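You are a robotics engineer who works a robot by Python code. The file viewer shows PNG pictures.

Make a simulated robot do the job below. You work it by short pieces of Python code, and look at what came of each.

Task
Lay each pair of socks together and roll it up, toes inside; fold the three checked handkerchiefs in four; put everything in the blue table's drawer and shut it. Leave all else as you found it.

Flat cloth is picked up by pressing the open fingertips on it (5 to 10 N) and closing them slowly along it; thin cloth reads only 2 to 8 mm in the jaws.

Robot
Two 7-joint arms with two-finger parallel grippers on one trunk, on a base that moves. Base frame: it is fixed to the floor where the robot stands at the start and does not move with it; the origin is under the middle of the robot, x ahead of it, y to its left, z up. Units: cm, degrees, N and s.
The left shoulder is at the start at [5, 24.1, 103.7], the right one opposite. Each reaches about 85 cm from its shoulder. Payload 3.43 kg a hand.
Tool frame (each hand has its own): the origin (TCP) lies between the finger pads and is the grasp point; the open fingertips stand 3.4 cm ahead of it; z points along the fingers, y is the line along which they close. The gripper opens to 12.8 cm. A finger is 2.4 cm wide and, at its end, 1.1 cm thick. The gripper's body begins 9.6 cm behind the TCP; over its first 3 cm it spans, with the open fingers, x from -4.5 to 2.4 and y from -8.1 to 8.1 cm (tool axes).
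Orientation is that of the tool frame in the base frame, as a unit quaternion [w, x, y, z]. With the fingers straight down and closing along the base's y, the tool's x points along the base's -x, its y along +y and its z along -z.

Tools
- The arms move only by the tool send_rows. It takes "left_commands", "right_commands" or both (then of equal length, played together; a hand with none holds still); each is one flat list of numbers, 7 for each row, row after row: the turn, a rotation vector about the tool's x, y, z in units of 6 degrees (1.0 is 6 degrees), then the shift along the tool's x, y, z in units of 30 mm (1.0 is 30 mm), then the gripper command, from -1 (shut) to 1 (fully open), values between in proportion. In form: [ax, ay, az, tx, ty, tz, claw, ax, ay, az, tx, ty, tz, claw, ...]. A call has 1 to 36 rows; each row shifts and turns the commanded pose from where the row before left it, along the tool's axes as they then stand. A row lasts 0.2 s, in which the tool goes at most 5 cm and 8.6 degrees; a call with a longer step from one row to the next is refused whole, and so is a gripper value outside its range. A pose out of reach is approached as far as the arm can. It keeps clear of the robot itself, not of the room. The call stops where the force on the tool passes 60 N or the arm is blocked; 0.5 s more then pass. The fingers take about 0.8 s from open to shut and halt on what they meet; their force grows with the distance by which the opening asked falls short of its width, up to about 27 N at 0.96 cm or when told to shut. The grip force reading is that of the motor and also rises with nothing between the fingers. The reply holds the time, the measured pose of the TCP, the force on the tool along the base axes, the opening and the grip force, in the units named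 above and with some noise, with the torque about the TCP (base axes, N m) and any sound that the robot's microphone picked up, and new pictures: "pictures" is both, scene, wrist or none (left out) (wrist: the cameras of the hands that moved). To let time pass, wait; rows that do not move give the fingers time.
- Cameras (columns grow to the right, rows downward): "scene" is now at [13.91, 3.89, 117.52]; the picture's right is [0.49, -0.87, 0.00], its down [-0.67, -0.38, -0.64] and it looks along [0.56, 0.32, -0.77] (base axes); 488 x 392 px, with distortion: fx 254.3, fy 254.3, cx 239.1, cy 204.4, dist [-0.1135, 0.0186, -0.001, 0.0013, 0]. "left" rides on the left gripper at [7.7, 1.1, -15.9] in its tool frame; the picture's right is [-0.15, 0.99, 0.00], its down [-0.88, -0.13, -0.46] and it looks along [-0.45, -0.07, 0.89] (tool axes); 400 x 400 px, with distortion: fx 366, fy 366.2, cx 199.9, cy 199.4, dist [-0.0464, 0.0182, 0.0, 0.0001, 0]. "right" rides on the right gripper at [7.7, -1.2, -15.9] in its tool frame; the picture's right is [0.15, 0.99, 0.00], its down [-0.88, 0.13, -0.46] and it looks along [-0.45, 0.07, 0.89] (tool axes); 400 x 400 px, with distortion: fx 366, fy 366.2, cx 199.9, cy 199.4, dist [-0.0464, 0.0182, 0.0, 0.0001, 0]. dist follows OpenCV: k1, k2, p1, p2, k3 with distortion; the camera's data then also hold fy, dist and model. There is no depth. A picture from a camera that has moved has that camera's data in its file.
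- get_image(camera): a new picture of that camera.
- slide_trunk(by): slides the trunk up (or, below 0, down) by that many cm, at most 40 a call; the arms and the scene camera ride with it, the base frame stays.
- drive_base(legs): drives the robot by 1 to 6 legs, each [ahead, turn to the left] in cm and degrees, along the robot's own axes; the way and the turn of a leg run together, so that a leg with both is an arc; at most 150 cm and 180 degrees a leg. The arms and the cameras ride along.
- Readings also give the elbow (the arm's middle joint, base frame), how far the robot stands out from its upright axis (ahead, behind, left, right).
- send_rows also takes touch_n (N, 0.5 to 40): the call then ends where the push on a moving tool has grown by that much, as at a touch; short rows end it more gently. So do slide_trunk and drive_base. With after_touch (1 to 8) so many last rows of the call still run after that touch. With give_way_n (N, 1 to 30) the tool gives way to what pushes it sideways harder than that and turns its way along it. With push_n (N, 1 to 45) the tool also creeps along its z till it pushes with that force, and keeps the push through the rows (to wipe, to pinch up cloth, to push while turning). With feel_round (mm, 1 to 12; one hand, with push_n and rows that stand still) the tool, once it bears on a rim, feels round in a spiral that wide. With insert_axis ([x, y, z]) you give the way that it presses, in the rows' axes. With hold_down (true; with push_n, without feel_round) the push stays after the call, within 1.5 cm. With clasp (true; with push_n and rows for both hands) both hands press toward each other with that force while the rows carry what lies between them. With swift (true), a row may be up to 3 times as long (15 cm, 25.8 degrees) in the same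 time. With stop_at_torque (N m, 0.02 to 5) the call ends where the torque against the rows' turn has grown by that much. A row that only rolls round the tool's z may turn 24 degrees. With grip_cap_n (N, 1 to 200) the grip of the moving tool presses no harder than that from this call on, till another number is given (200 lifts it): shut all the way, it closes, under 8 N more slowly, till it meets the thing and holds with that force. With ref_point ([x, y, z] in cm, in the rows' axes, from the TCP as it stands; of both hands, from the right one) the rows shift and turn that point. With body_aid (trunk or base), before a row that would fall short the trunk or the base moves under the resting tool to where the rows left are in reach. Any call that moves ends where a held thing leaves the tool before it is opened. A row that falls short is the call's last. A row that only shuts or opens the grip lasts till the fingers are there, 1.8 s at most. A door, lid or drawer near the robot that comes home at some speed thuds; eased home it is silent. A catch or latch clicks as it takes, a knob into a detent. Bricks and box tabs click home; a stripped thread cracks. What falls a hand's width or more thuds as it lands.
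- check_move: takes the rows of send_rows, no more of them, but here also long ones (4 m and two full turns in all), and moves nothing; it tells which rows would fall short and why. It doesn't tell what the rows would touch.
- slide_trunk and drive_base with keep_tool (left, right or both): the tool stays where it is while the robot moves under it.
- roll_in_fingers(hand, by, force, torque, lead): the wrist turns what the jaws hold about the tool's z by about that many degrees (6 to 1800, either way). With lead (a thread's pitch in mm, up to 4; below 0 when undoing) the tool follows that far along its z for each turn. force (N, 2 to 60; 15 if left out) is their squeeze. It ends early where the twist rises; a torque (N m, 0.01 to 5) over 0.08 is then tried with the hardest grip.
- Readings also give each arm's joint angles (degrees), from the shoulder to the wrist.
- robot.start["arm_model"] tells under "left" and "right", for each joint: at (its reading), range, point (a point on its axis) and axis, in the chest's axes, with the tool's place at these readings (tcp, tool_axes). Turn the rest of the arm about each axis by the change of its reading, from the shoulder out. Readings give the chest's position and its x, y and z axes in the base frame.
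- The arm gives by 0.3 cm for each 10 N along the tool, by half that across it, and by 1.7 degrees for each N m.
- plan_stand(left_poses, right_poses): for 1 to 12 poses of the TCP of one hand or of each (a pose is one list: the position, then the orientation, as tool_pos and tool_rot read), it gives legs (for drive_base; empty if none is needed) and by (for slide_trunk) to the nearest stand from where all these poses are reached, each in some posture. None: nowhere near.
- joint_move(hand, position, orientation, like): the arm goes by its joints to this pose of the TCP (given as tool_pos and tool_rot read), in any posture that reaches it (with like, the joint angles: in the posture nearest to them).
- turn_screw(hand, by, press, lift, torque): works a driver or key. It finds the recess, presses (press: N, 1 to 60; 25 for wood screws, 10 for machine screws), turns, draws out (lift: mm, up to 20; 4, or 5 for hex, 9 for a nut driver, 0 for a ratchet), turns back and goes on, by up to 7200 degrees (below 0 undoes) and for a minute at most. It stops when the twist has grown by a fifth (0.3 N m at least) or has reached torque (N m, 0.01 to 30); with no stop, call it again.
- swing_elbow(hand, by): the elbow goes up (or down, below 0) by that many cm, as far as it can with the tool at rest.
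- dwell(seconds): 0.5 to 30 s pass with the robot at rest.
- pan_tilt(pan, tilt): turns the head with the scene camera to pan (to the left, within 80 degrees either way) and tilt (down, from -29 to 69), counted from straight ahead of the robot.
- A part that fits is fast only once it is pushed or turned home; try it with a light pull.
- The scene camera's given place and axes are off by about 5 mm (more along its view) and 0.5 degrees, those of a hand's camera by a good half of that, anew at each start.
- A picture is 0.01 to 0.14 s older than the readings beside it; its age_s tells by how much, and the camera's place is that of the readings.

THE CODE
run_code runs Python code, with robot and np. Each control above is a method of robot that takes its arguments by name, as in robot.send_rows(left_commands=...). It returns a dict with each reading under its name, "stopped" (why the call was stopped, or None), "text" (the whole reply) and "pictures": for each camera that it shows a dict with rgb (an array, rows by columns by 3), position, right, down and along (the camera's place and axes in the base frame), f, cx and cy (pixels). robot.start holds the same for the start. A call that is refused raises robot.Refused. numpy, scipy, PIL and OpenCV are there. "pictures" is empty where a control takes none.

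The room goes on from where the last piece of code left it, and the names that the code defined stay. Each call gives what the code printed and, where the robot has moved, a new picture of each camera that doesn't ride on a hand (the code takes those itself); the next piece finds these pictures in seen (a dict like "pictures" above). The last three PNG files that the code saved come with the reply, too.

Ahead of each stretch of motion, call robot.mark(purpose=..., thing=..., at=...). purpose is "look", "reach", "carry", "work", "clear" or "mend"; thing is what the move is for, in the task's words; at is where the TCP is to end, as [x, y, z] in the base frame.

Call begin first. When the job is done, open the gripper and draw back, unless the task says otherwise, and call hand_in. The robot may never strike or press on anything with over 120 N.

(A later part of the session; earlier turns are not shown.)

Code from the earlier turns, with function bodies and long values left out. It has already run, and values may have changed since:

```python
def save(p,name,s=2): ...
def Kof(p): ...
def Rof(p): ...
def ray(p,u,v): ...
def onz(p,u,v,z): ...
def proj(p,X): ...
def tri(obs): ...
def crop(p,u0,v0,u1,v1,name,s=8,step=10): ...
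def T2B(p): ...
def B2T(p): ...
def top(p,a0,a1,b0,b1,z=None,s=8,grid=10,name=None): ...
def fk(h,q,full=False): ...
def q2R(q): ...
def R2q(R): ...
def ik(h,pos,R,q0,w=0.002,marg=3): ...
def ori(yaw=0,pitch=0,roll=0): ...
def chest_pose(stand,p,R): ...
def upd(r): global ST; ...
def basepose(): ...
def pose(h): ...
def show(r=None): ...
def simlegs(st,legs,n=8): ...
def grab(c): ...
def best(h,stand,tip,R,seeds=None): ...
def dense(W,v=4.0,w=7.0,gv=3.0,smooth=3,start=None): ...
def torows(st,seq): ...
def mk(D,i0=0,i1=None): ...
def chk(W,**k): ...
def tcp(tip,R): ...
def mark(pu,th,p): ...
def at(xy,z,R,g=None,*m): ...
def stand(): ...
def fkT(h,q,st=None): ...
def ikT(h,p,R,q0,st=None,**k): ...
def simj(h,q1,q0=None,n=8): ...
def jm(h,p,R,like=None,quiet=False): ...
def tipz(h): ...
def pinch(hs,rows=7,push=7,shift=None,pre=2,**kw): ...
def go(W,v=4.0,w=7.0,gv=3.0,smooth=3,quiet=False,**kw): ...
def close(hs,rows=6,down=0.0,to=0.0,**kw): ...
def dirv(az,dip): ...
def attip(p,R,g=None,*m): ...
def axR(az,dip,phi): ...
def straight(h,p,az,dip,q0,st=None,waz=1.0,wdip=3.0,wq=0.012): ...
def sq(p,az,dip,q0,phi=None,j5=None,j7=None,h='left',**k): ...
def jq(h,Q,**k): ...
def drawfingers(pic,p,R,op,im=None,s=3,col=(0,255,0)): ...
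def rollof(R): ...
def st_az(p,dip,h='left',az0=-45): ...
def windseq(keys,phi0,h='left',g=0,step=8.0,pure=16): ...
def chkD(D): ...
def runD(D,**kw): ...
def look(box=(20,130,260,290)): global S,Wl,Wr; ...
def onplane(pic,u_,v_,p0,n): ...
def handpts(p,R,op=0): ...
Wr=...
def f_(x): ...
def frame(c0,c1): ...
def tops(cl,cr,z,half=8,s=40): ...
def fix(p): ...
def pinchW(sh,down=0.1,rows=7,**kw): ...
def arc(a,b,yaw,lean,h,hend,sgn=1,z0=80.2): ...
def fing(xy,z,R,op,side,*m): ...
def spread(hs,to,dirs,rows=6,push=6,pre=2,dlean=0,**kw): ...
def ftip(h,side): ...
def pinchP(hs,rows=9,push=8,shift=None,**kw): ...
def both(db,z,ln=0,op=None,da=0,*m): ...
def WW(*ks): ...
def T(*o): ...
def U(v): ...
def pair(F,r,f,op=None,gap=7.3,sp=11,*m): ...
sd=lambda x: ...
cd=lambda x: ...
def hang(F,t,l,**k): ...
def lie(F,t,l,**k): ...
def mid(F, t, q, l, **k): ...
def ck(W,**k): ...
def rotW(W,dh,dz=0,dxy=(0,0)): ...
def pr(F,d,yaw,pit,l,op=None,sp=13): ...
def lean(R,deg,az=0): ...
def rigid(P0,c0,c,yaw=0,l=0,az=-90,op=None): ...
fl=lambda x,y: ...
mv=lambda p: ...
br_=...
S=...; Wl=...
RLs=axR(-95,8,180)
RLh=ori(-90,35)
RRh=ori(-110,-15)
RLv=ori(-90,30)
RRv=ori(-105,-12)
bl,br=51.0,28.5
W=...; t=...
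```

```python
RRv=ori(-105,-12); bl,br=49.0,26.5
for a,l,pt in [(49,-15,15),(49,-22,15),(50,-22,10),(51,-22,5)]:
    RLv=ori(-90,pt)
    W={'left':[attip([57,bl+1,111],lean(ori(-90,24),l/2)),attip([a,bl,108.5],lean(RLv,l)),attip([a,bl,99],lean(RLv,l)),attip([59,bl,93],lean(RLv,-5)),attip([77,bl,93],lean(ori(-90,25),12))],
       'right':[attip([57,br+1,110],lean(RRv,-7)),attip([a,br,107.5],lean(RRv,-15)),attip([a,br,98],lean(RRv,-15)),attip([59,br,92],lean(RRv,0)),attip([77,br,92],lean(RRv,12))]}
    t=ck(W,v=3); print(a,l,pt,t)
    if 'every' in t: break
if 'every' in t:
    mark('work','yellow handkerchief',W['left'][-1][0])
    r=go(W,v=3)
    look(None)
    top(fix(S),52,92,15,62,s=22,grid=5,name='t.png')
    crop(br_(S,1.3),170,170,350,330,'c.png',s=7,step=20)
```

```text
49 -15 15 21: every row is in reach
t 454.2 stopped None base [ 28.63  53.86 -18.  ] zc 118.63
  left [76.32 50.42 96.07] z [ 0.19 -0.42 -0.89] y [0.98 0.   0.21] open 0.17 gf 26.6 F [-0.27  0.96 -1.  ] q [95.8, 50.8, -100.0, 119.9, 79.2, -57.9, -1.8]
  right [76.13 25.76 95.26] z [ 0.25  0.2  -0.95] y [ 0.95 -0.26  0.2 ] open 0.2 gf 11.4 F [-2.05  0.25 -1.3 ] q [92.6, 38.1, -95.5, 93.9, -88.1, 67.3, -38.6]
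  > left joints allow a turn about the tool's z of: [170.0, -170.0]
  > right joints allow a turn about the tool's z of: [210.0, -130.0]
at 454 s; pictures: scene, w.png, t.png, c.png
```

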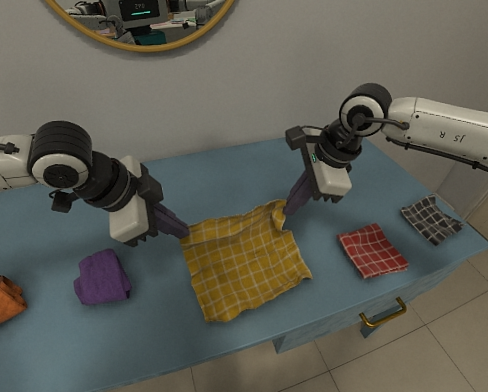

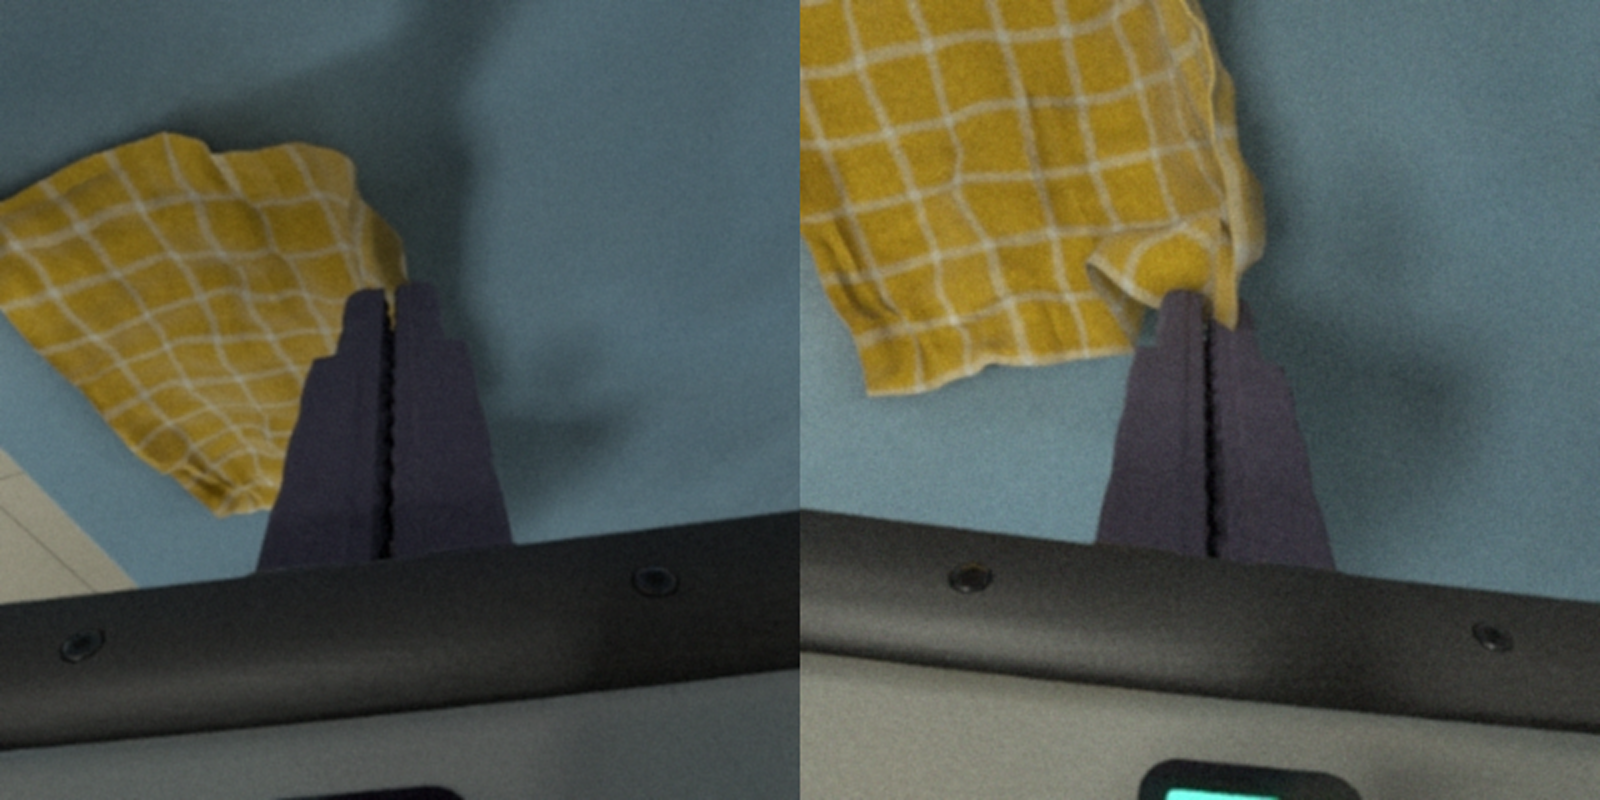

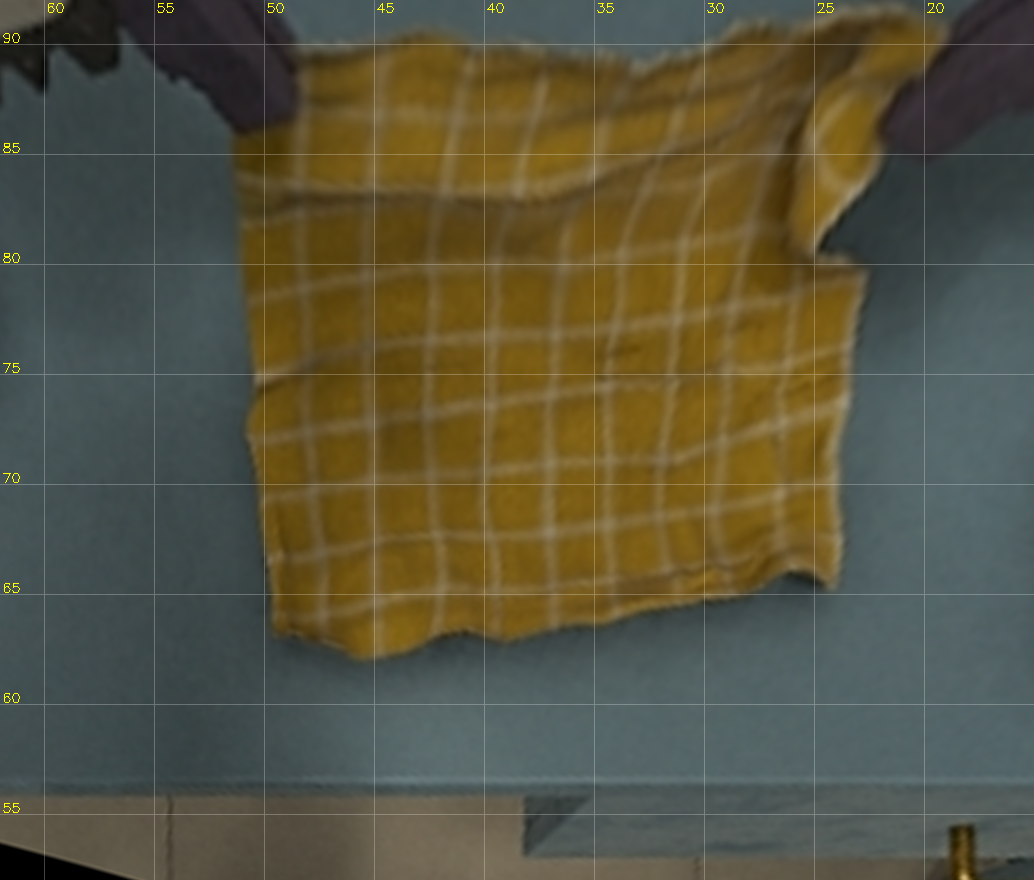

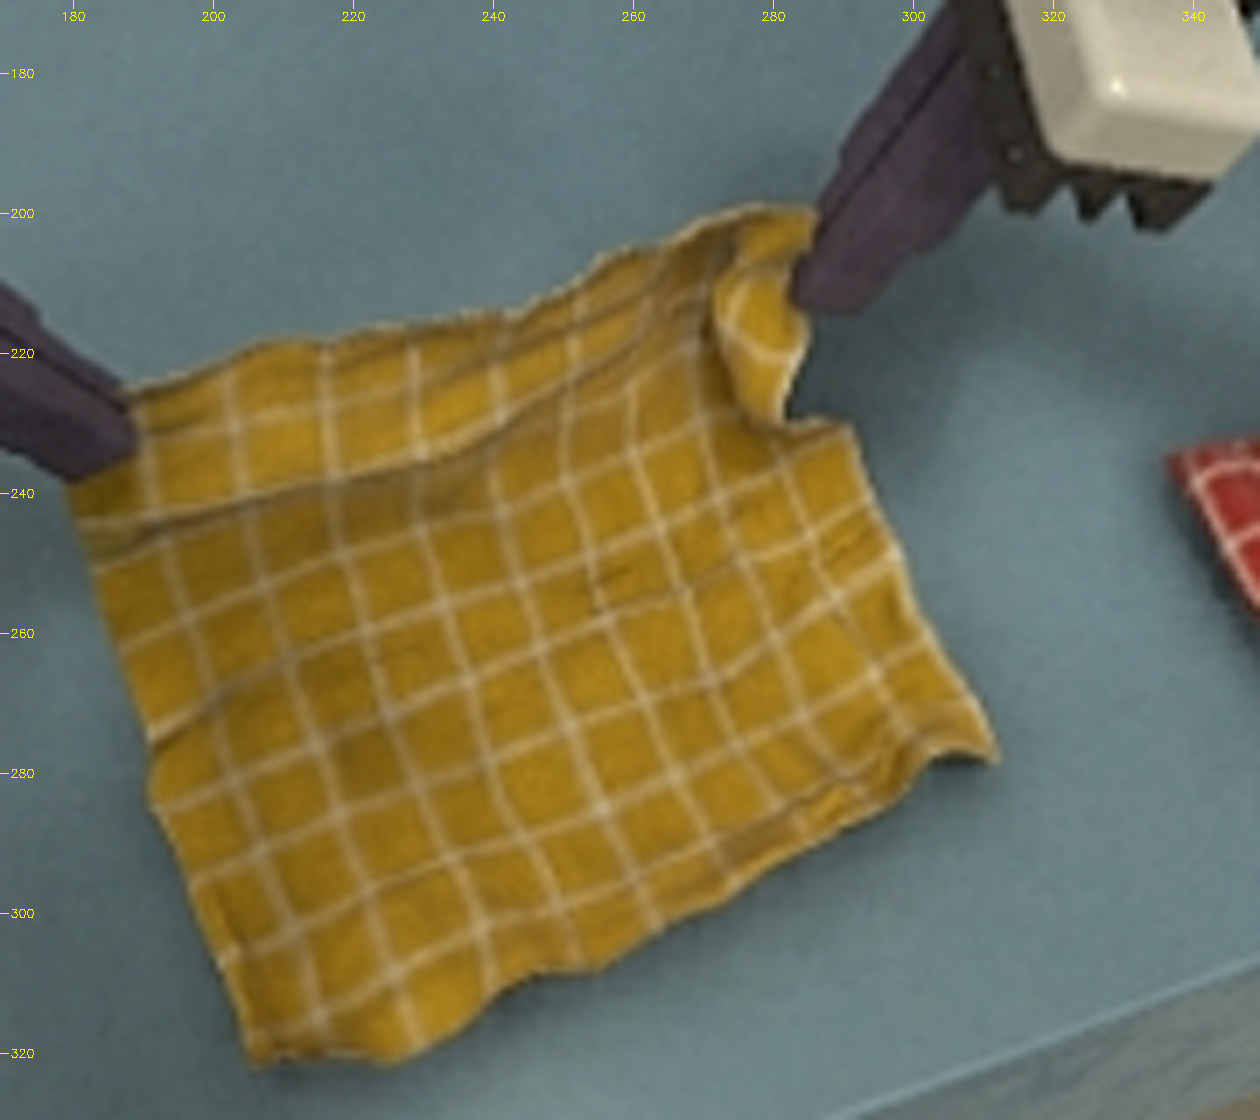

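```python
for le in [35,28,20]:
    RLe=ori(-86,22); RRe=ori(-128,-8)
    W={'left':[attip([72.3,48.6,91],lean(RLe,(12+le)/2,4)),attip([67.6,48.1,87.2],lean(RLe,le-3,4)),attip([65.2,47.8,83.6],lean(RLe,le,4))],
       'right':[attip([73,26.2,90],lean(ori(-113,-10),14,4)),attip([68.8,25.9,86.5],lean(ori(-122,-9),17,4)),attip([66.8,25.7,83.3],lean(RRe,20,4))]}
    t=ck(W,v=2.5,w=6); print(le,t)
    if 'every' in t: break
if 'every' in t:
    mark('work','yellow handkerchief',W['left'][-1][0])
    r=go(W,v=2.5,w=6)
    look(None)
    top(fix(S),52,92,15,62,z=81,s=22,grid=5,name='t.png')
```

```text
35 9: every row is in reach
t 456.6 stopped None base [ 28.63  53.86 -18.  ] zc 118.67
  left [63.31 48.91 86.18] z [ 0.56 -0.34 -0.76] y [0.82 0.06 0.57] open 0.17 gf 27.2 F [-0.32  1.95  0.6 ] q [76.6, 25.1, -118.2, 139.5, 17.4, -92.6, 49.0]
  right [65.37 25.24 86.36] z [ 0.42  0.13 -0.9 ] y [ 0.74 -0.62  0.26] open 0.2 gf 11.6 F [0.74 1.64 1.2 ] q [81.6, 55.4, -103.8, 124.5, -124.7, 55.7, 8.4]
  > left joints allow a turn about the tool's z of: [270.0, -190.0]
  > right joints allow a turn about the tool's z of: [220.0, -200.0]
at 457 s; pictures: scene, w.png, t.png
```

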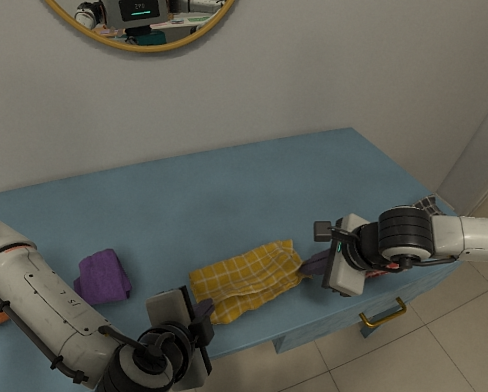

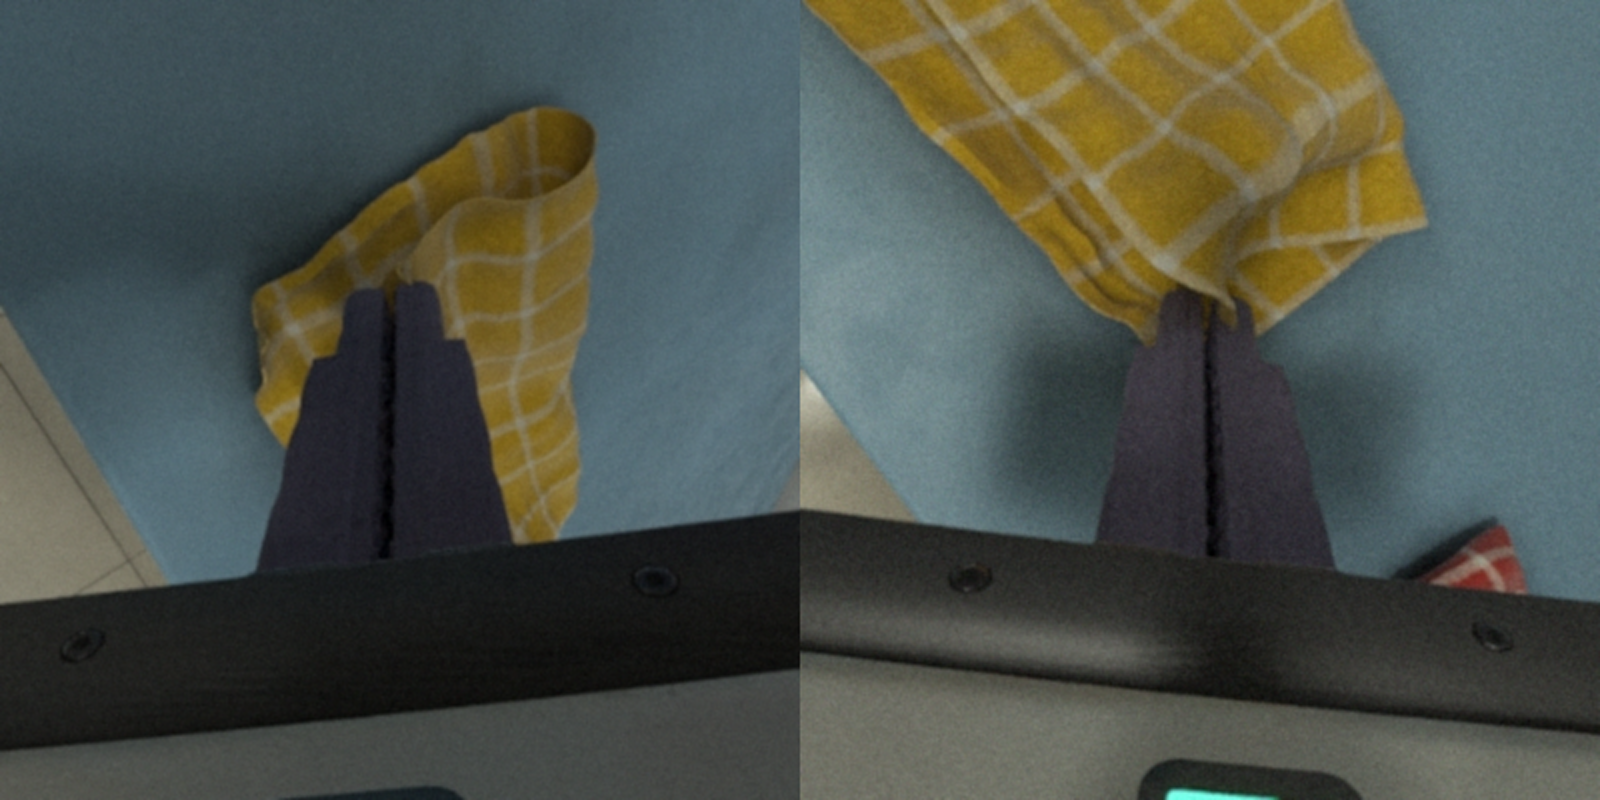

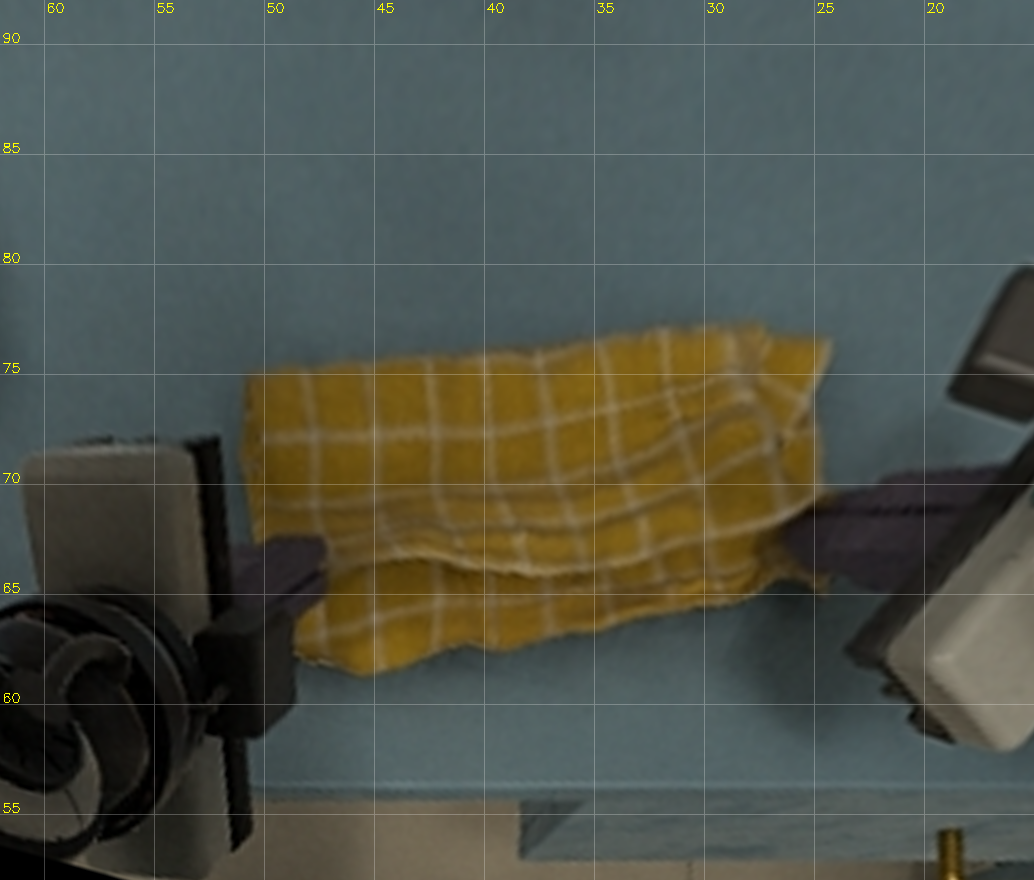

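```python
Rl=lean(RLe,36,4); Rr=lean(RRe,20,4)
kl=attip([64.3,48.0,81.7],Rl); kr=attip([66.2,25.4,81.4],Rr)
W={'left':[kl,(kl[0],Rl,1.8,2),(kl[0]-Rl[:,2]*4.5+[-0.3,0,-0.3],Rl,2.4),at([61,50],90,ori(-55,15),5)],
   'right':[kr,(kr[0],Rr,3.5,2),(kr[0]-Rr[:,2]*4.5,Rr,4.5),at([70,24],91,ori(-150,0),6)]}
t=ck(W,v=2.2,w=7,gv=1.5); print(t)
if 'every' in t:
    mark('clear','yellow handkerchief',W['left'][-1][0])
    r=go(W,v=2.2,w=7,gv=1.5)
    look(None)
    top(fix(S),52,92,15,62,z=81,s=22,grid=5,name='t.png')
```

```text
15: left hand would fall short: row 6, 7 (row 6: the arm would meet the robot's body; short by 1.8 cm and 0.0 degrees
at 457 s; pictures: scene
```

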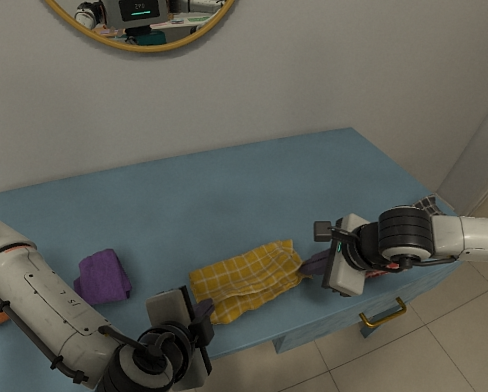

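```python
Rl=lean(RLe,32,4)
kl=attip([64.3,48.0,81.7],Rl)
W={'left':[kl,(kl[0],Rl,1.8,2),attip([62,50,84.2],lean(RLe,14,4),2.6),at([62,51],90,ori(-55,12),5)],
   'right':[kr,(kr[0],Rr,3.5,2),(kr[0]-Rr[:,2]*4.5,Rr,4.5),at([70,24],91,ori(-150,0),6)]}
t=ck(W,v=2.2,w=7,gv=1.5); print(t)
if 'every' in t:
    mark('clear','yellow handkerchief',W['left'][-1][0])
    r=go(W,v=2.2,w=7,gv=1.5)
    look(None)
    top(fix(S),52,92,15,62,z=81,s=22,grid=5,name='t.png')
```

```text
14: every row is in reach
t 460.6 stopped None base [ 28.63  53.86 -18.  ] zc 118.63
  left [62.16 50.79 93.49] z [ 0.12 -0.17 -0.98] y [0.82 0.57 0.  ] open 4.9 gf 0.0 F [0.4  0.49 0.3 ] q [89.3, 35.3, -94.0, 134.6, 75.7, -82.1, 63.5]
  right [70.02 24.03 94.38] z [ 0.  0. -1.] y [ 0.5  -0.87  0.  ] open 6.03 gf 0.0 F [-1.44  0.44 -0.6 ] q [94.6, 34.9, -97.4, 95.3, -86.6, 84.9, 12.1]
  > left joints allow a turn about the tool's z of: [240.0, -110.0]
  > right joints allow a turn about the tool's z of: [160.0, -180.0]
at 461 s; pictures: scene, w.png, t.png
```

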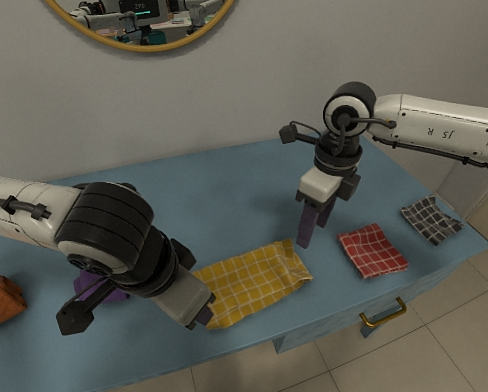

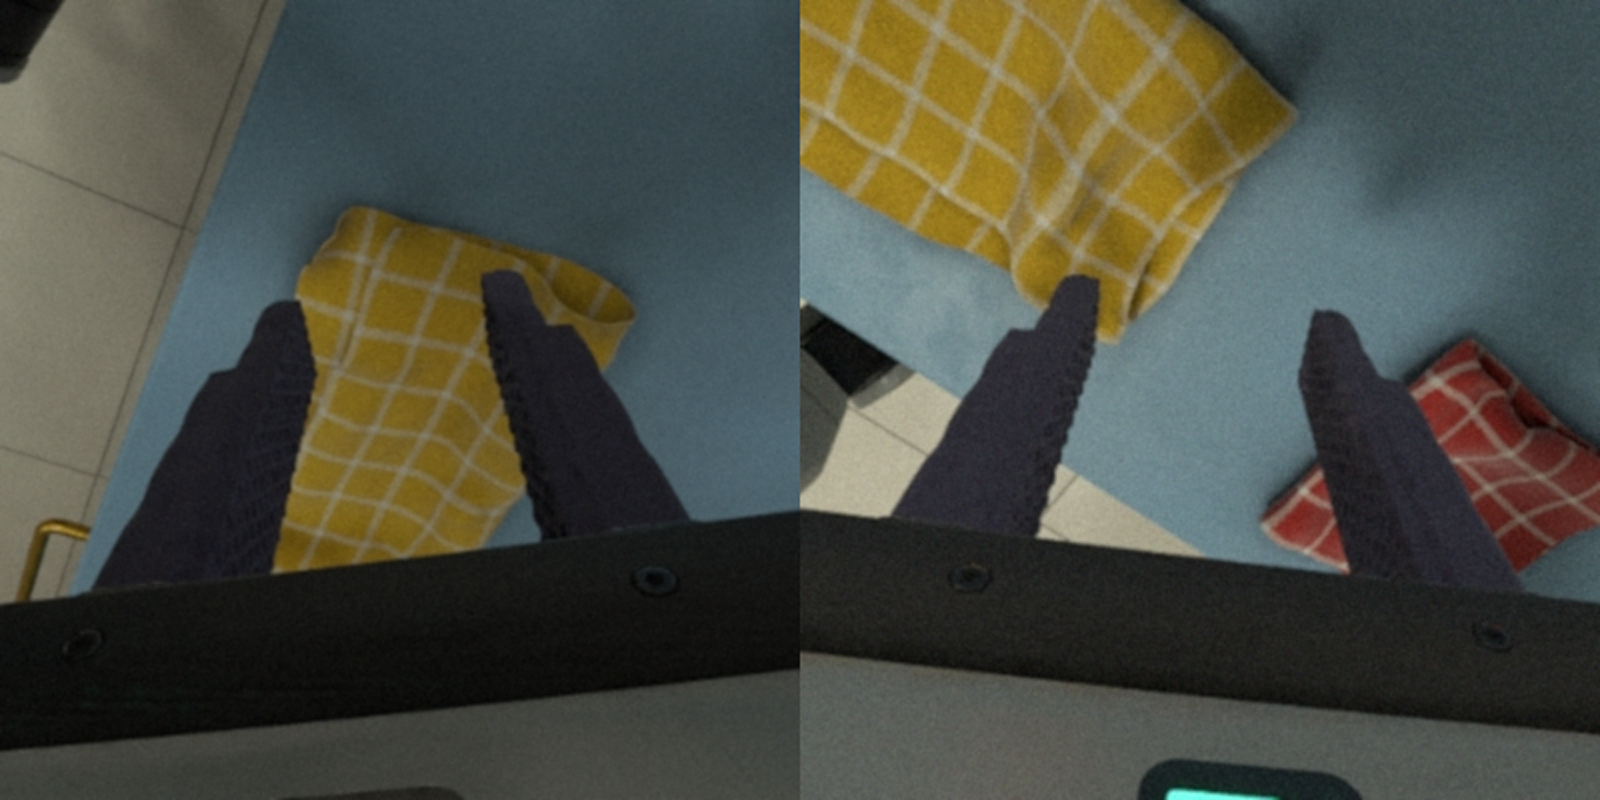

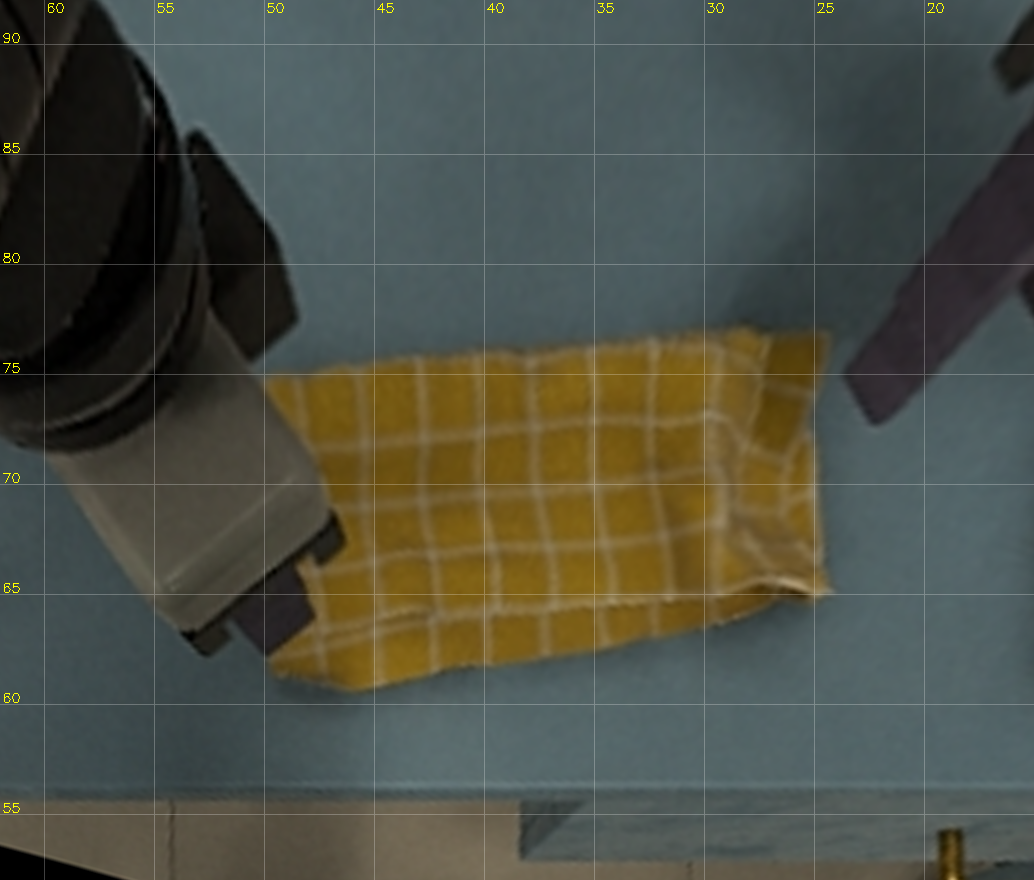

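```python
RL=ori(4,13); RR=ori(-176,13)
mL=np.array([66.6,37.25]); mR=np.array([75.2,37.6])
W={'left':[at([64,43],89,ori(-20,13),7),at(mL,86.5,RL,7.6),at(mL,84,RL,7.6)],'right':[at([76,32],89,ori(-166,9),7),at(mR,86.5,RR,7.6),at(mR,84,RR,7.6)]}
t=ck(W,v=3,w=8); print(t)
if 'every' in t:
    mark('reach','yellow handkerchief',W['left'][-1][0])
    r=go(W,v=3,w=8)
    look(None)
    tops([67,37.3],[72,37.5],81,half=10,s=38)
```

```text
11: every row is in reach
t 463.6 stopped None base [ 28.63  53.86 -18.  ] zc 118.53
  left [66.83 37.3  87.56] z [ 0.22  0.02 -0.97] y [-0.07  1.    0.  ] open 7.71 gf 0.0 F [0.26 1.51 0.5 ] q [81.7, 3.7, -96.1, 95.9, 69.3, -90.0, 115.7]
  right [75.02 37.59 87.52] z [-0.23 -0.01 -0.97] y [ 0.07 -1.   -0.  ] open 7.51 gf 0.0 F [-0.95  1.44  2.1 ] q [86.4, 0.7, -100.8, 57.6, -79.8, 89.6, 34.3]
  > left joints allow a turn about the tool's z of: [290.0, -70.0]
  > right joints allow a turn about the tool's z of: [140.0, -200.0]
at 464 s; pictures: scene, w.png, t.png
```

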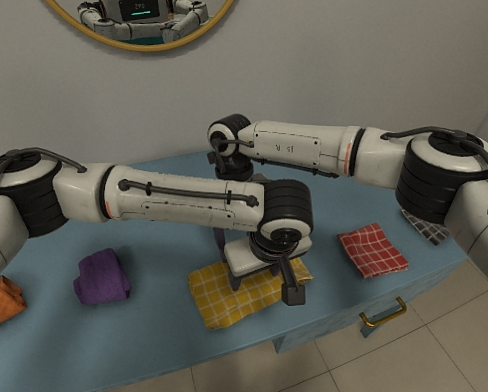

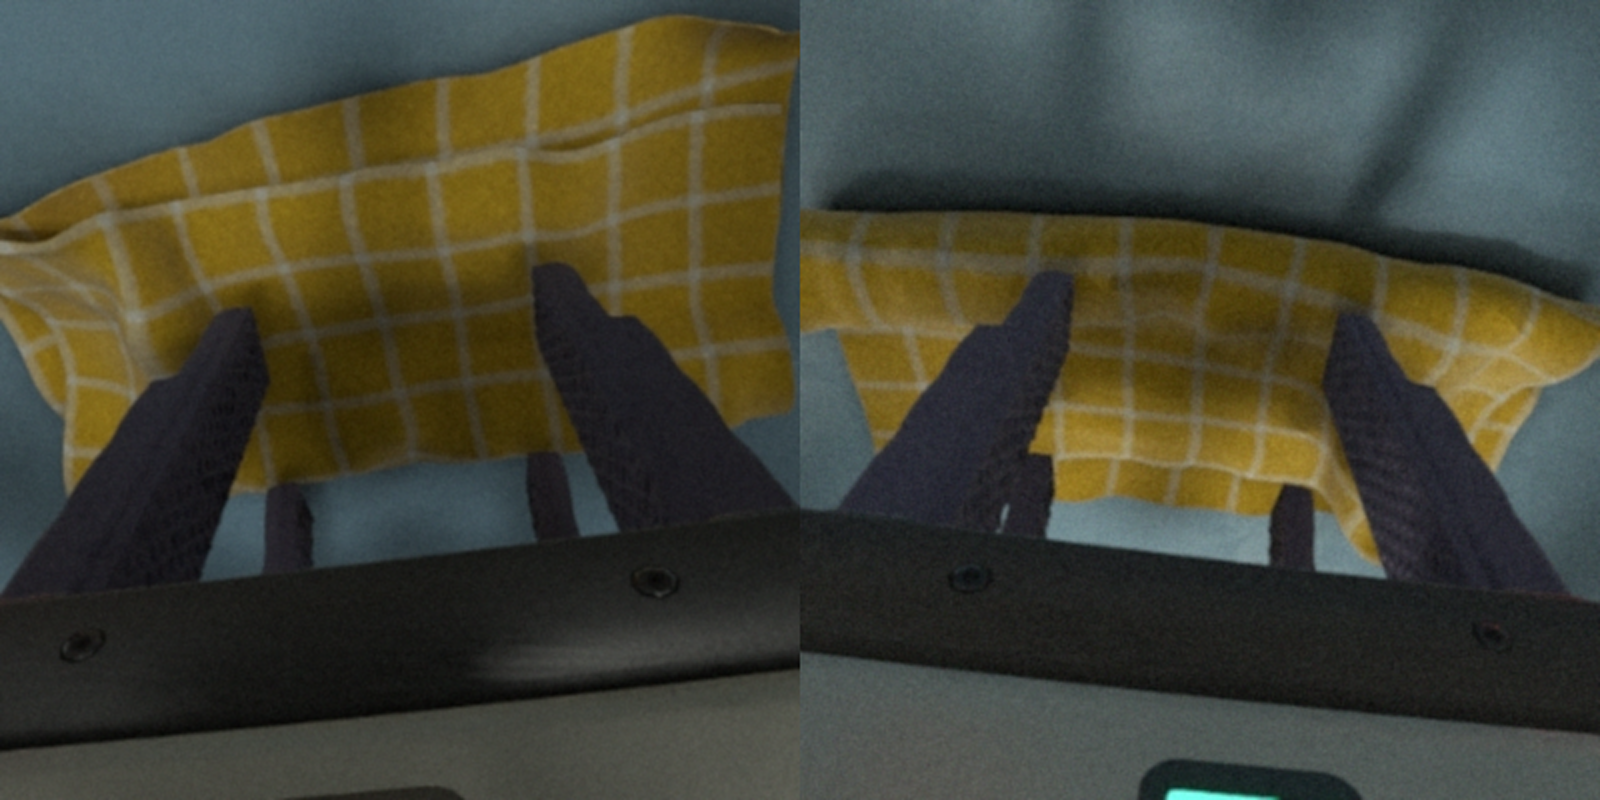

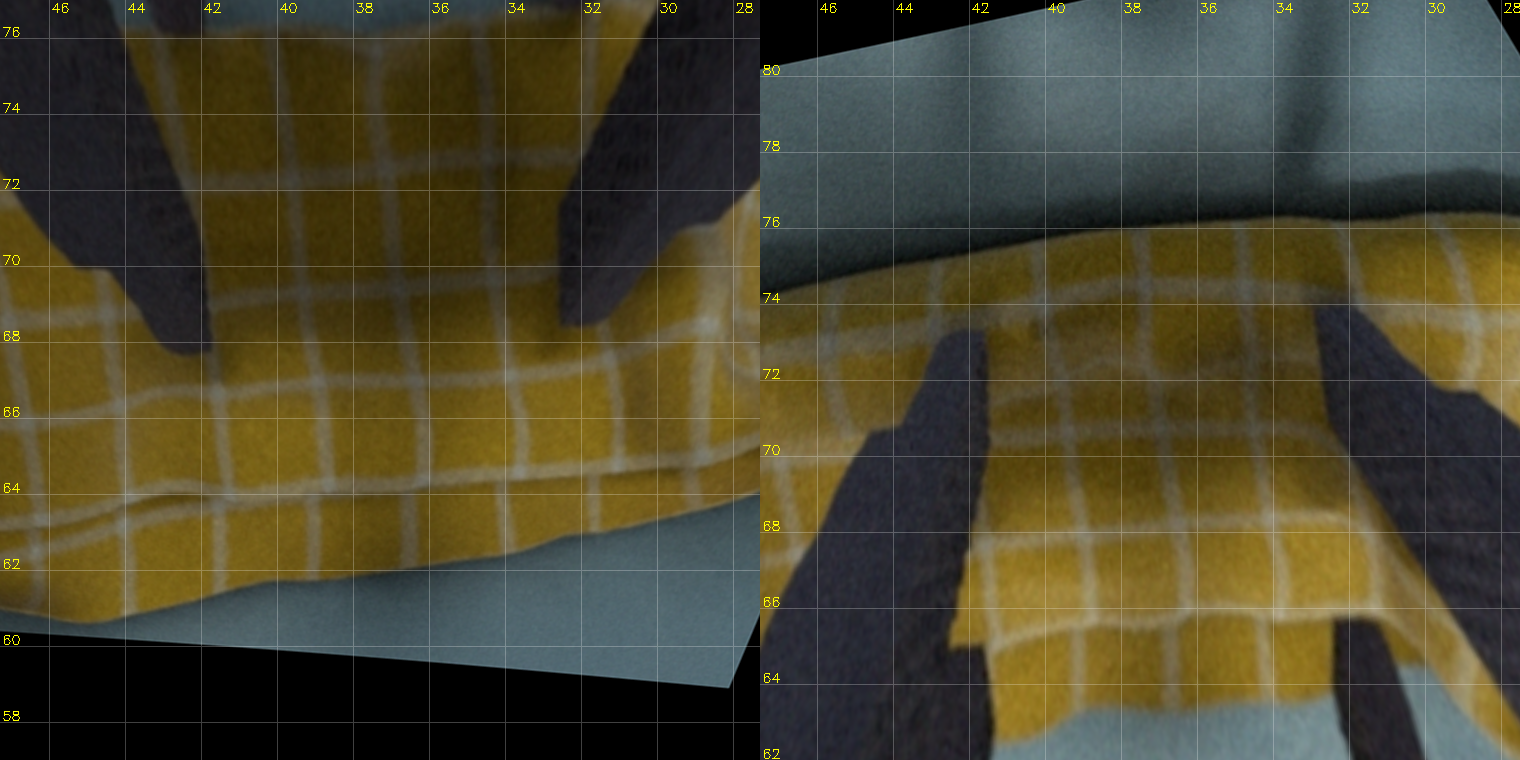

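```python
RL=ori(5,13); RR=ori(-175,13)
mL=np.array([66.5,36.85]); mR=np.array([75.0,37.5])
W={'left':[at(mL,82,RL,7.6),at(mL,80.25,RL,7.6)],'right':[at(mR,82,RR,7.6),at(mR,80.25,RR,7.6)]}
mark('work','yellow handkerchief',W['left'][-1][0])
r=go(W,v=1.5,smooth=2,quiet=True)
r=pinchP(['left','right'],rows=13,push=8,shift={'left':[-1.4,-0.1],'right':[-1.4,-0.1]})
P0={h:pose(h) for h in ('left','right')}
c0=np.mean([P0[h][0]+P0[h][1][:,2]*3.4 for h in P0],0); print(c0)
r=go(WW(rigid(P0,c0,c0+[0,0,0.3]),rigid(P0,c0,c0+[0,0,3.5])),v=1.5,smooth=2)
look(None)
```

```text
t 469.1 stopped None base [ 28.63  53.86 -18.  ] zc 118.54
  left [65.5  36.72 83.71] z [ 0.23  0.02 -0.97] y [-0.09  1.   -0.  ] open 1.04 gf 26.0 F [ 1.21  1.47 10.2 ] q [77.1, 1.5, -98.9, 93.8, 64.5, -87.9, 118.4]
  right [73.41 37.35 83.73] z [-0.22 -0.02 -0.98] y [ 0.09 -1.   -0.  ] open 0.75 gf 5.1 F [2.54 1.6  7.8 ] q [83.1, 3.0, -102.7, 62.0, -82.4, 85.3, 35.6]
  > left joints allow a turn about the tool's z of: [290.0, -80.0]
  > right joints allow a turn about the tool's z of: [140.0, -200.0]
[69.48 37.03 80.41]
t 470.4 stopped None base [ 28.63  53.86 -18.  ] zc 118.52
  left [65.4  36.76 86.81] z [ 0.23  0.02 -0.97] y [-0.09  1.   -0.  ] open 1.01 gf 25.6 F [0.02 1.17 0.6 ] q [79.6, 2.0, -95.7, 96.0, 67.4, -91.2, 118.4]
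  right [73.23 37.28 86.78] z [-0.22 -0.02 -0.97] y [ 0.09 -1.    0.01] open 0.29 gf 27.2 F [ 0.75  0.57 -2.  ] q [86.1, 3.9, -101.3, 64.6, -80.8, 88.3, 37.1]
  > left joints allow a turn about the tool's z of: [290.0, -70.0]
  > right joints allow a turn about the tool's z of: [140.0, -200.0]
at 470 s; pictures: scene, w.png
```

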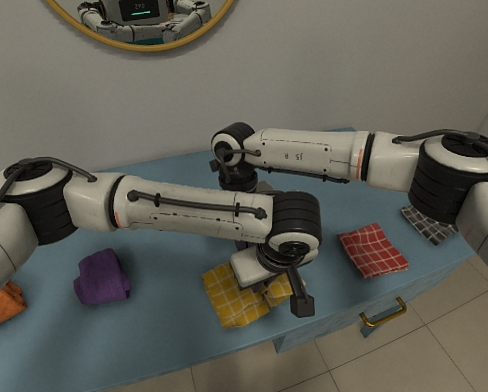

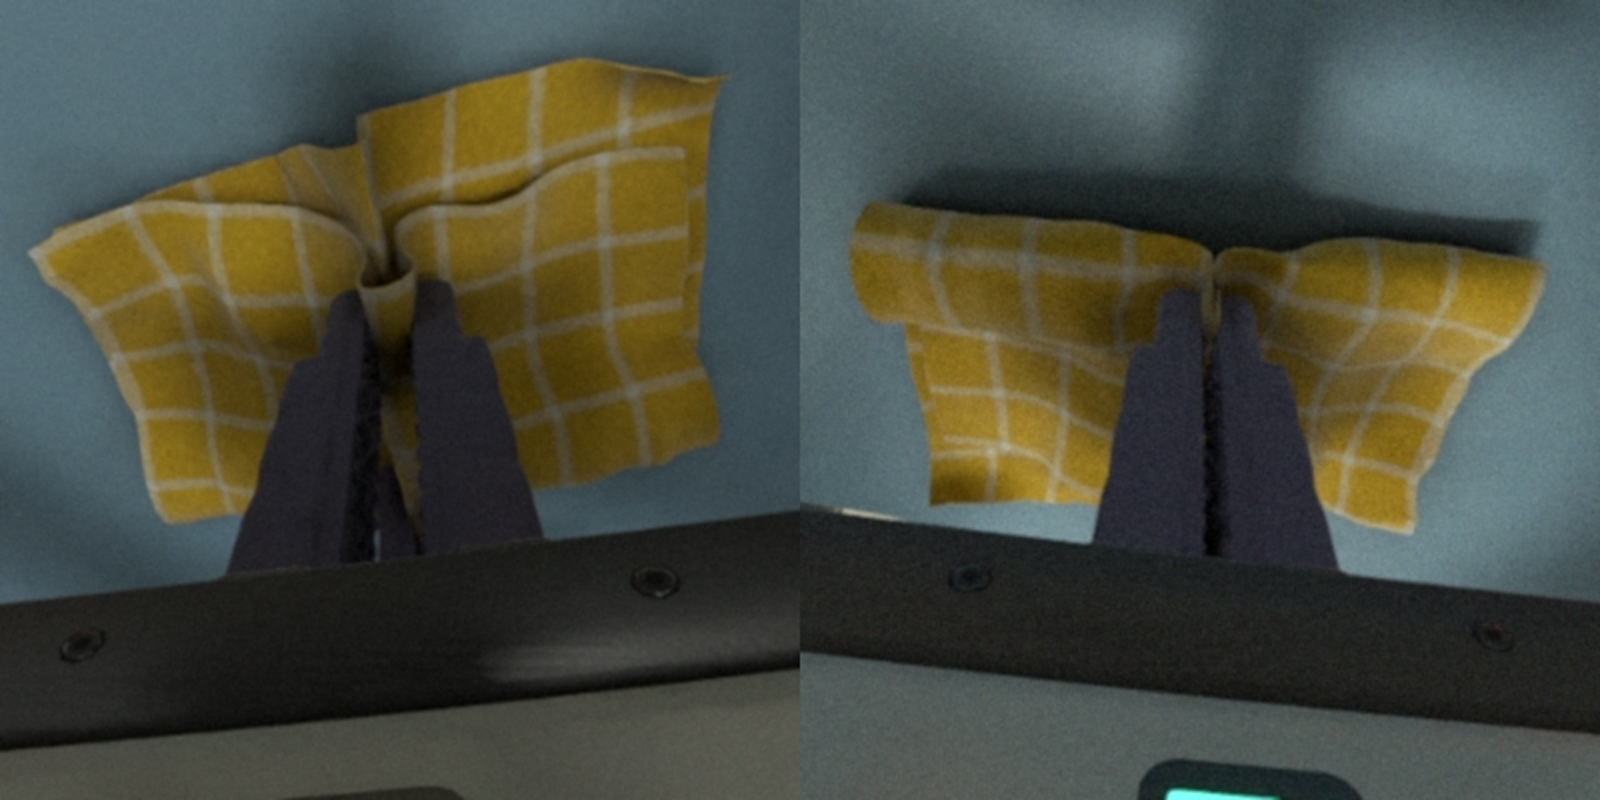

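```python
K1=[rigid(P0,c0,[69.5,36,91],-1,5),rigid(P0,c0,[69.5,30,94.5],-3,25),rigid(P0,c0,[69.5,25,93.5],-5,46)]
K2=[rigid(P0,c0,[69.5,30,90.2],-5,46),rigid(P0,c0,[69.5,34,85.3],-5,38),rigid(P0,c0,[69.5,36.5,81.5],-5,30)]
print(ck(WW(*K1,*K2),v=3))
t=ck(WW(*K1),v=3); print(t)
if 'every' in t:
    mark('work','yellow handkerchief',K1[-1][0][0])
    r=go(WW(*K1),v=3,w=6)
    look(None)
    crop(br_(S,1.3),220,180,400,330,'c.png',s=7,step=10)
```

```text
16: every row is in reach
11: every row is in reach
t 473.3 stopped None base [ 28.63  53.86 -18.  ] zc 118.67
  left [65.52 27.45 95.72] z [ 0.23 -0.71 -0.67] y [-0.    0.69 -0.73] open 1.04 gf 25.5 F [ 0.32  2.23 -1.1 ] q [71.7, 15.8, -86.4, 113.4, 38.6, -61.2, 127.6]
  right [73.5  27.37 95.72] z [-0.21 -0.7  -0.68] y [ 0.   -0.7   0.72] open 0.26 gf 26.8 F [ 1.72  1.7  -0.2 ] q [98.9, -8.9, -120.7, 60.1, -87.3, 109.4, 49.4]
  > left joints allow a turn about the tool's z of: [190.0, -90.0]
  > right joints allow a turn about the tool's z of: [120.0, -220.0]
at 474 s; pictures: scene, w.png, c.png
```

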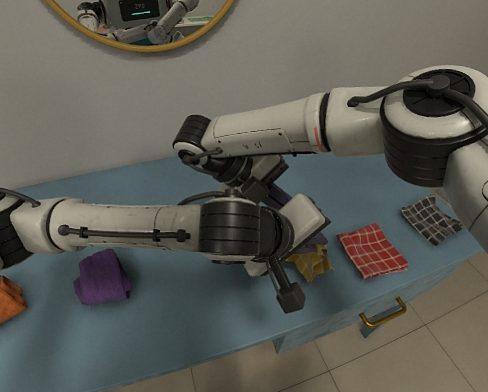

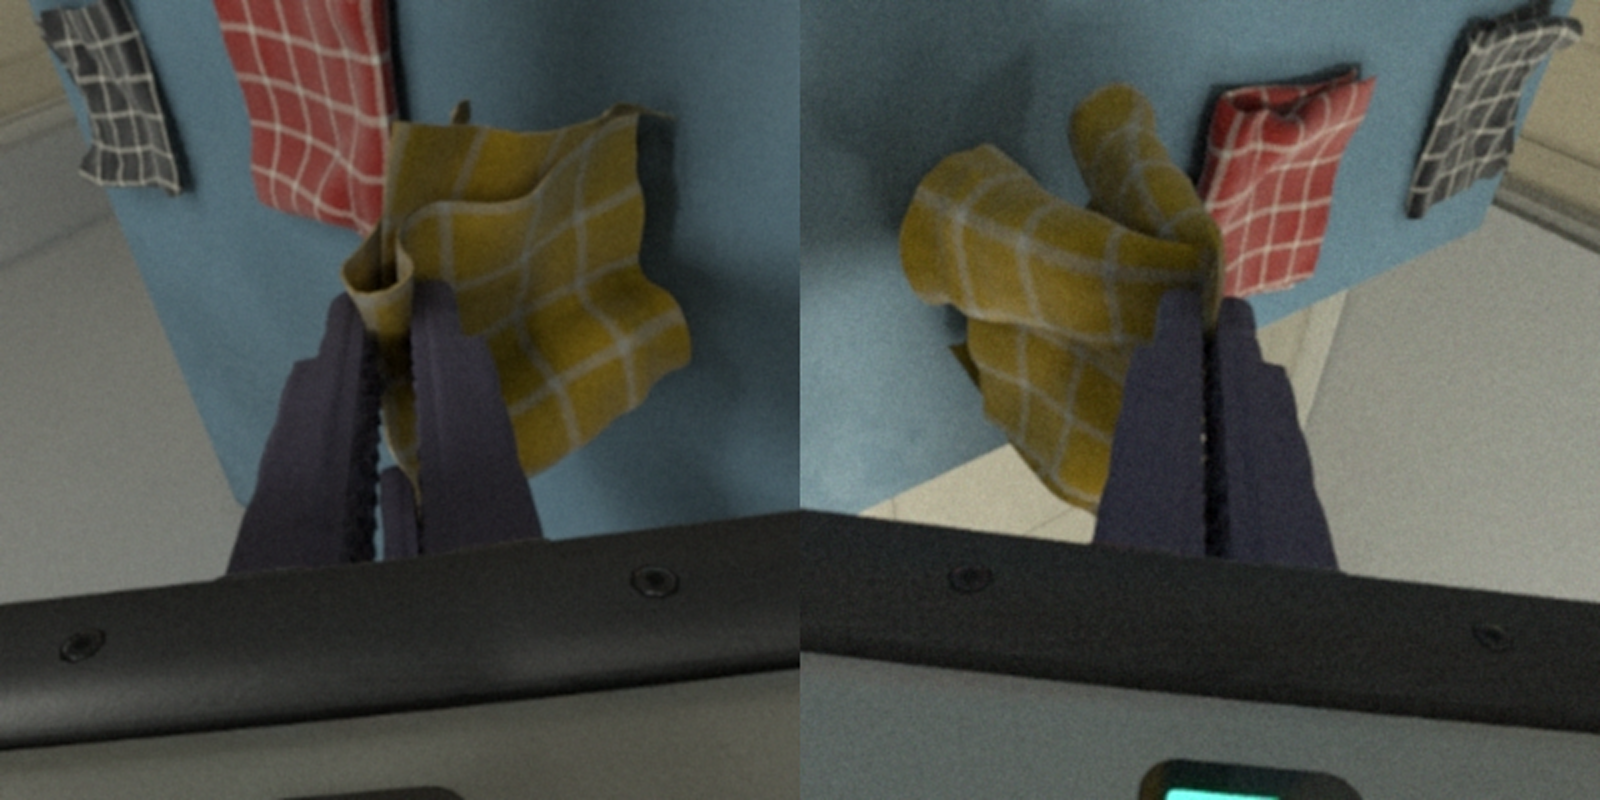

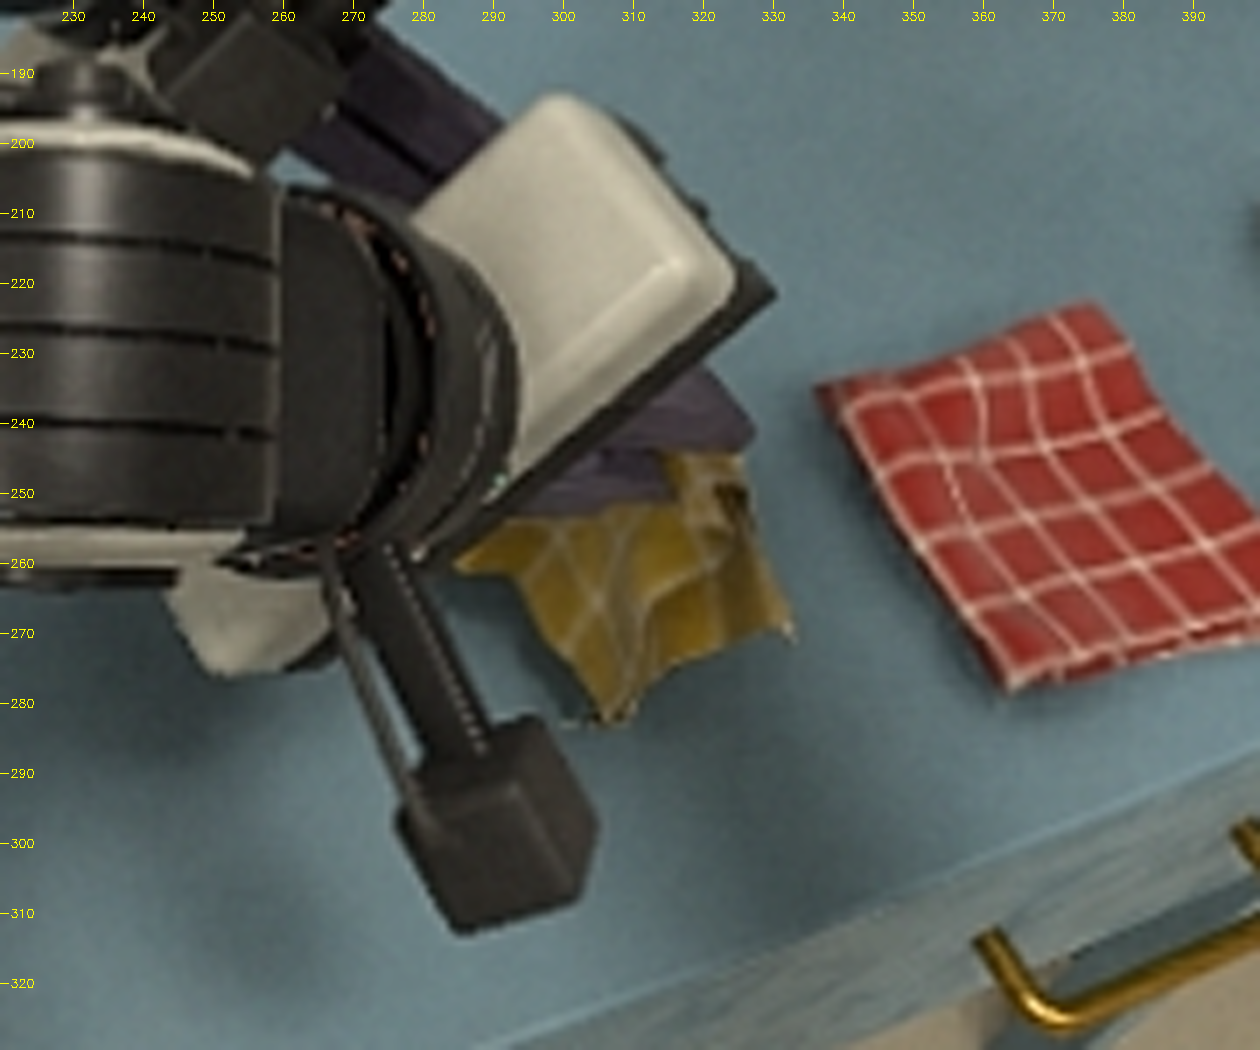

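```python
print('corner',T((Wl,337,58),(Wr,75,173)),'tube',T((Wl,345,172),(Wr,52,130)),T((Wl,340,185),(Wr,55,100)),'mid',T((Wl,320,130),(Wr,84,160)))
K2=[rigid(P0,c0,[69.5,24,94.3],-5,60),rigid(P0,c0,[69.5,28.5,90.8],-5,59),rigid(P0,c0,[69.5,32.5,86],-5,46),rigid(P0,c0,[69.5,35.5,81.7],-5,33)]
t=ck(WW(*K2),v=2.5,w=6); print(t)
```

```text
corner (array([64.6, 26. , 80.3]), [0.07, 0.07]) tube (array([71.3, 29.1, 83.5]), [0.12, 0.12]) (array([73.1, 28.5, 83. ]), [0.21, 0.21]) mid (array([68.3, 27. , 83.8]), [0.09, 0.09])
11: right hand would fall short: row 5, 6 (row 5: the arm would meet the robot's body; short by 2.4 cm and 0.0 degrees
at 474 s; pictures: scene
```

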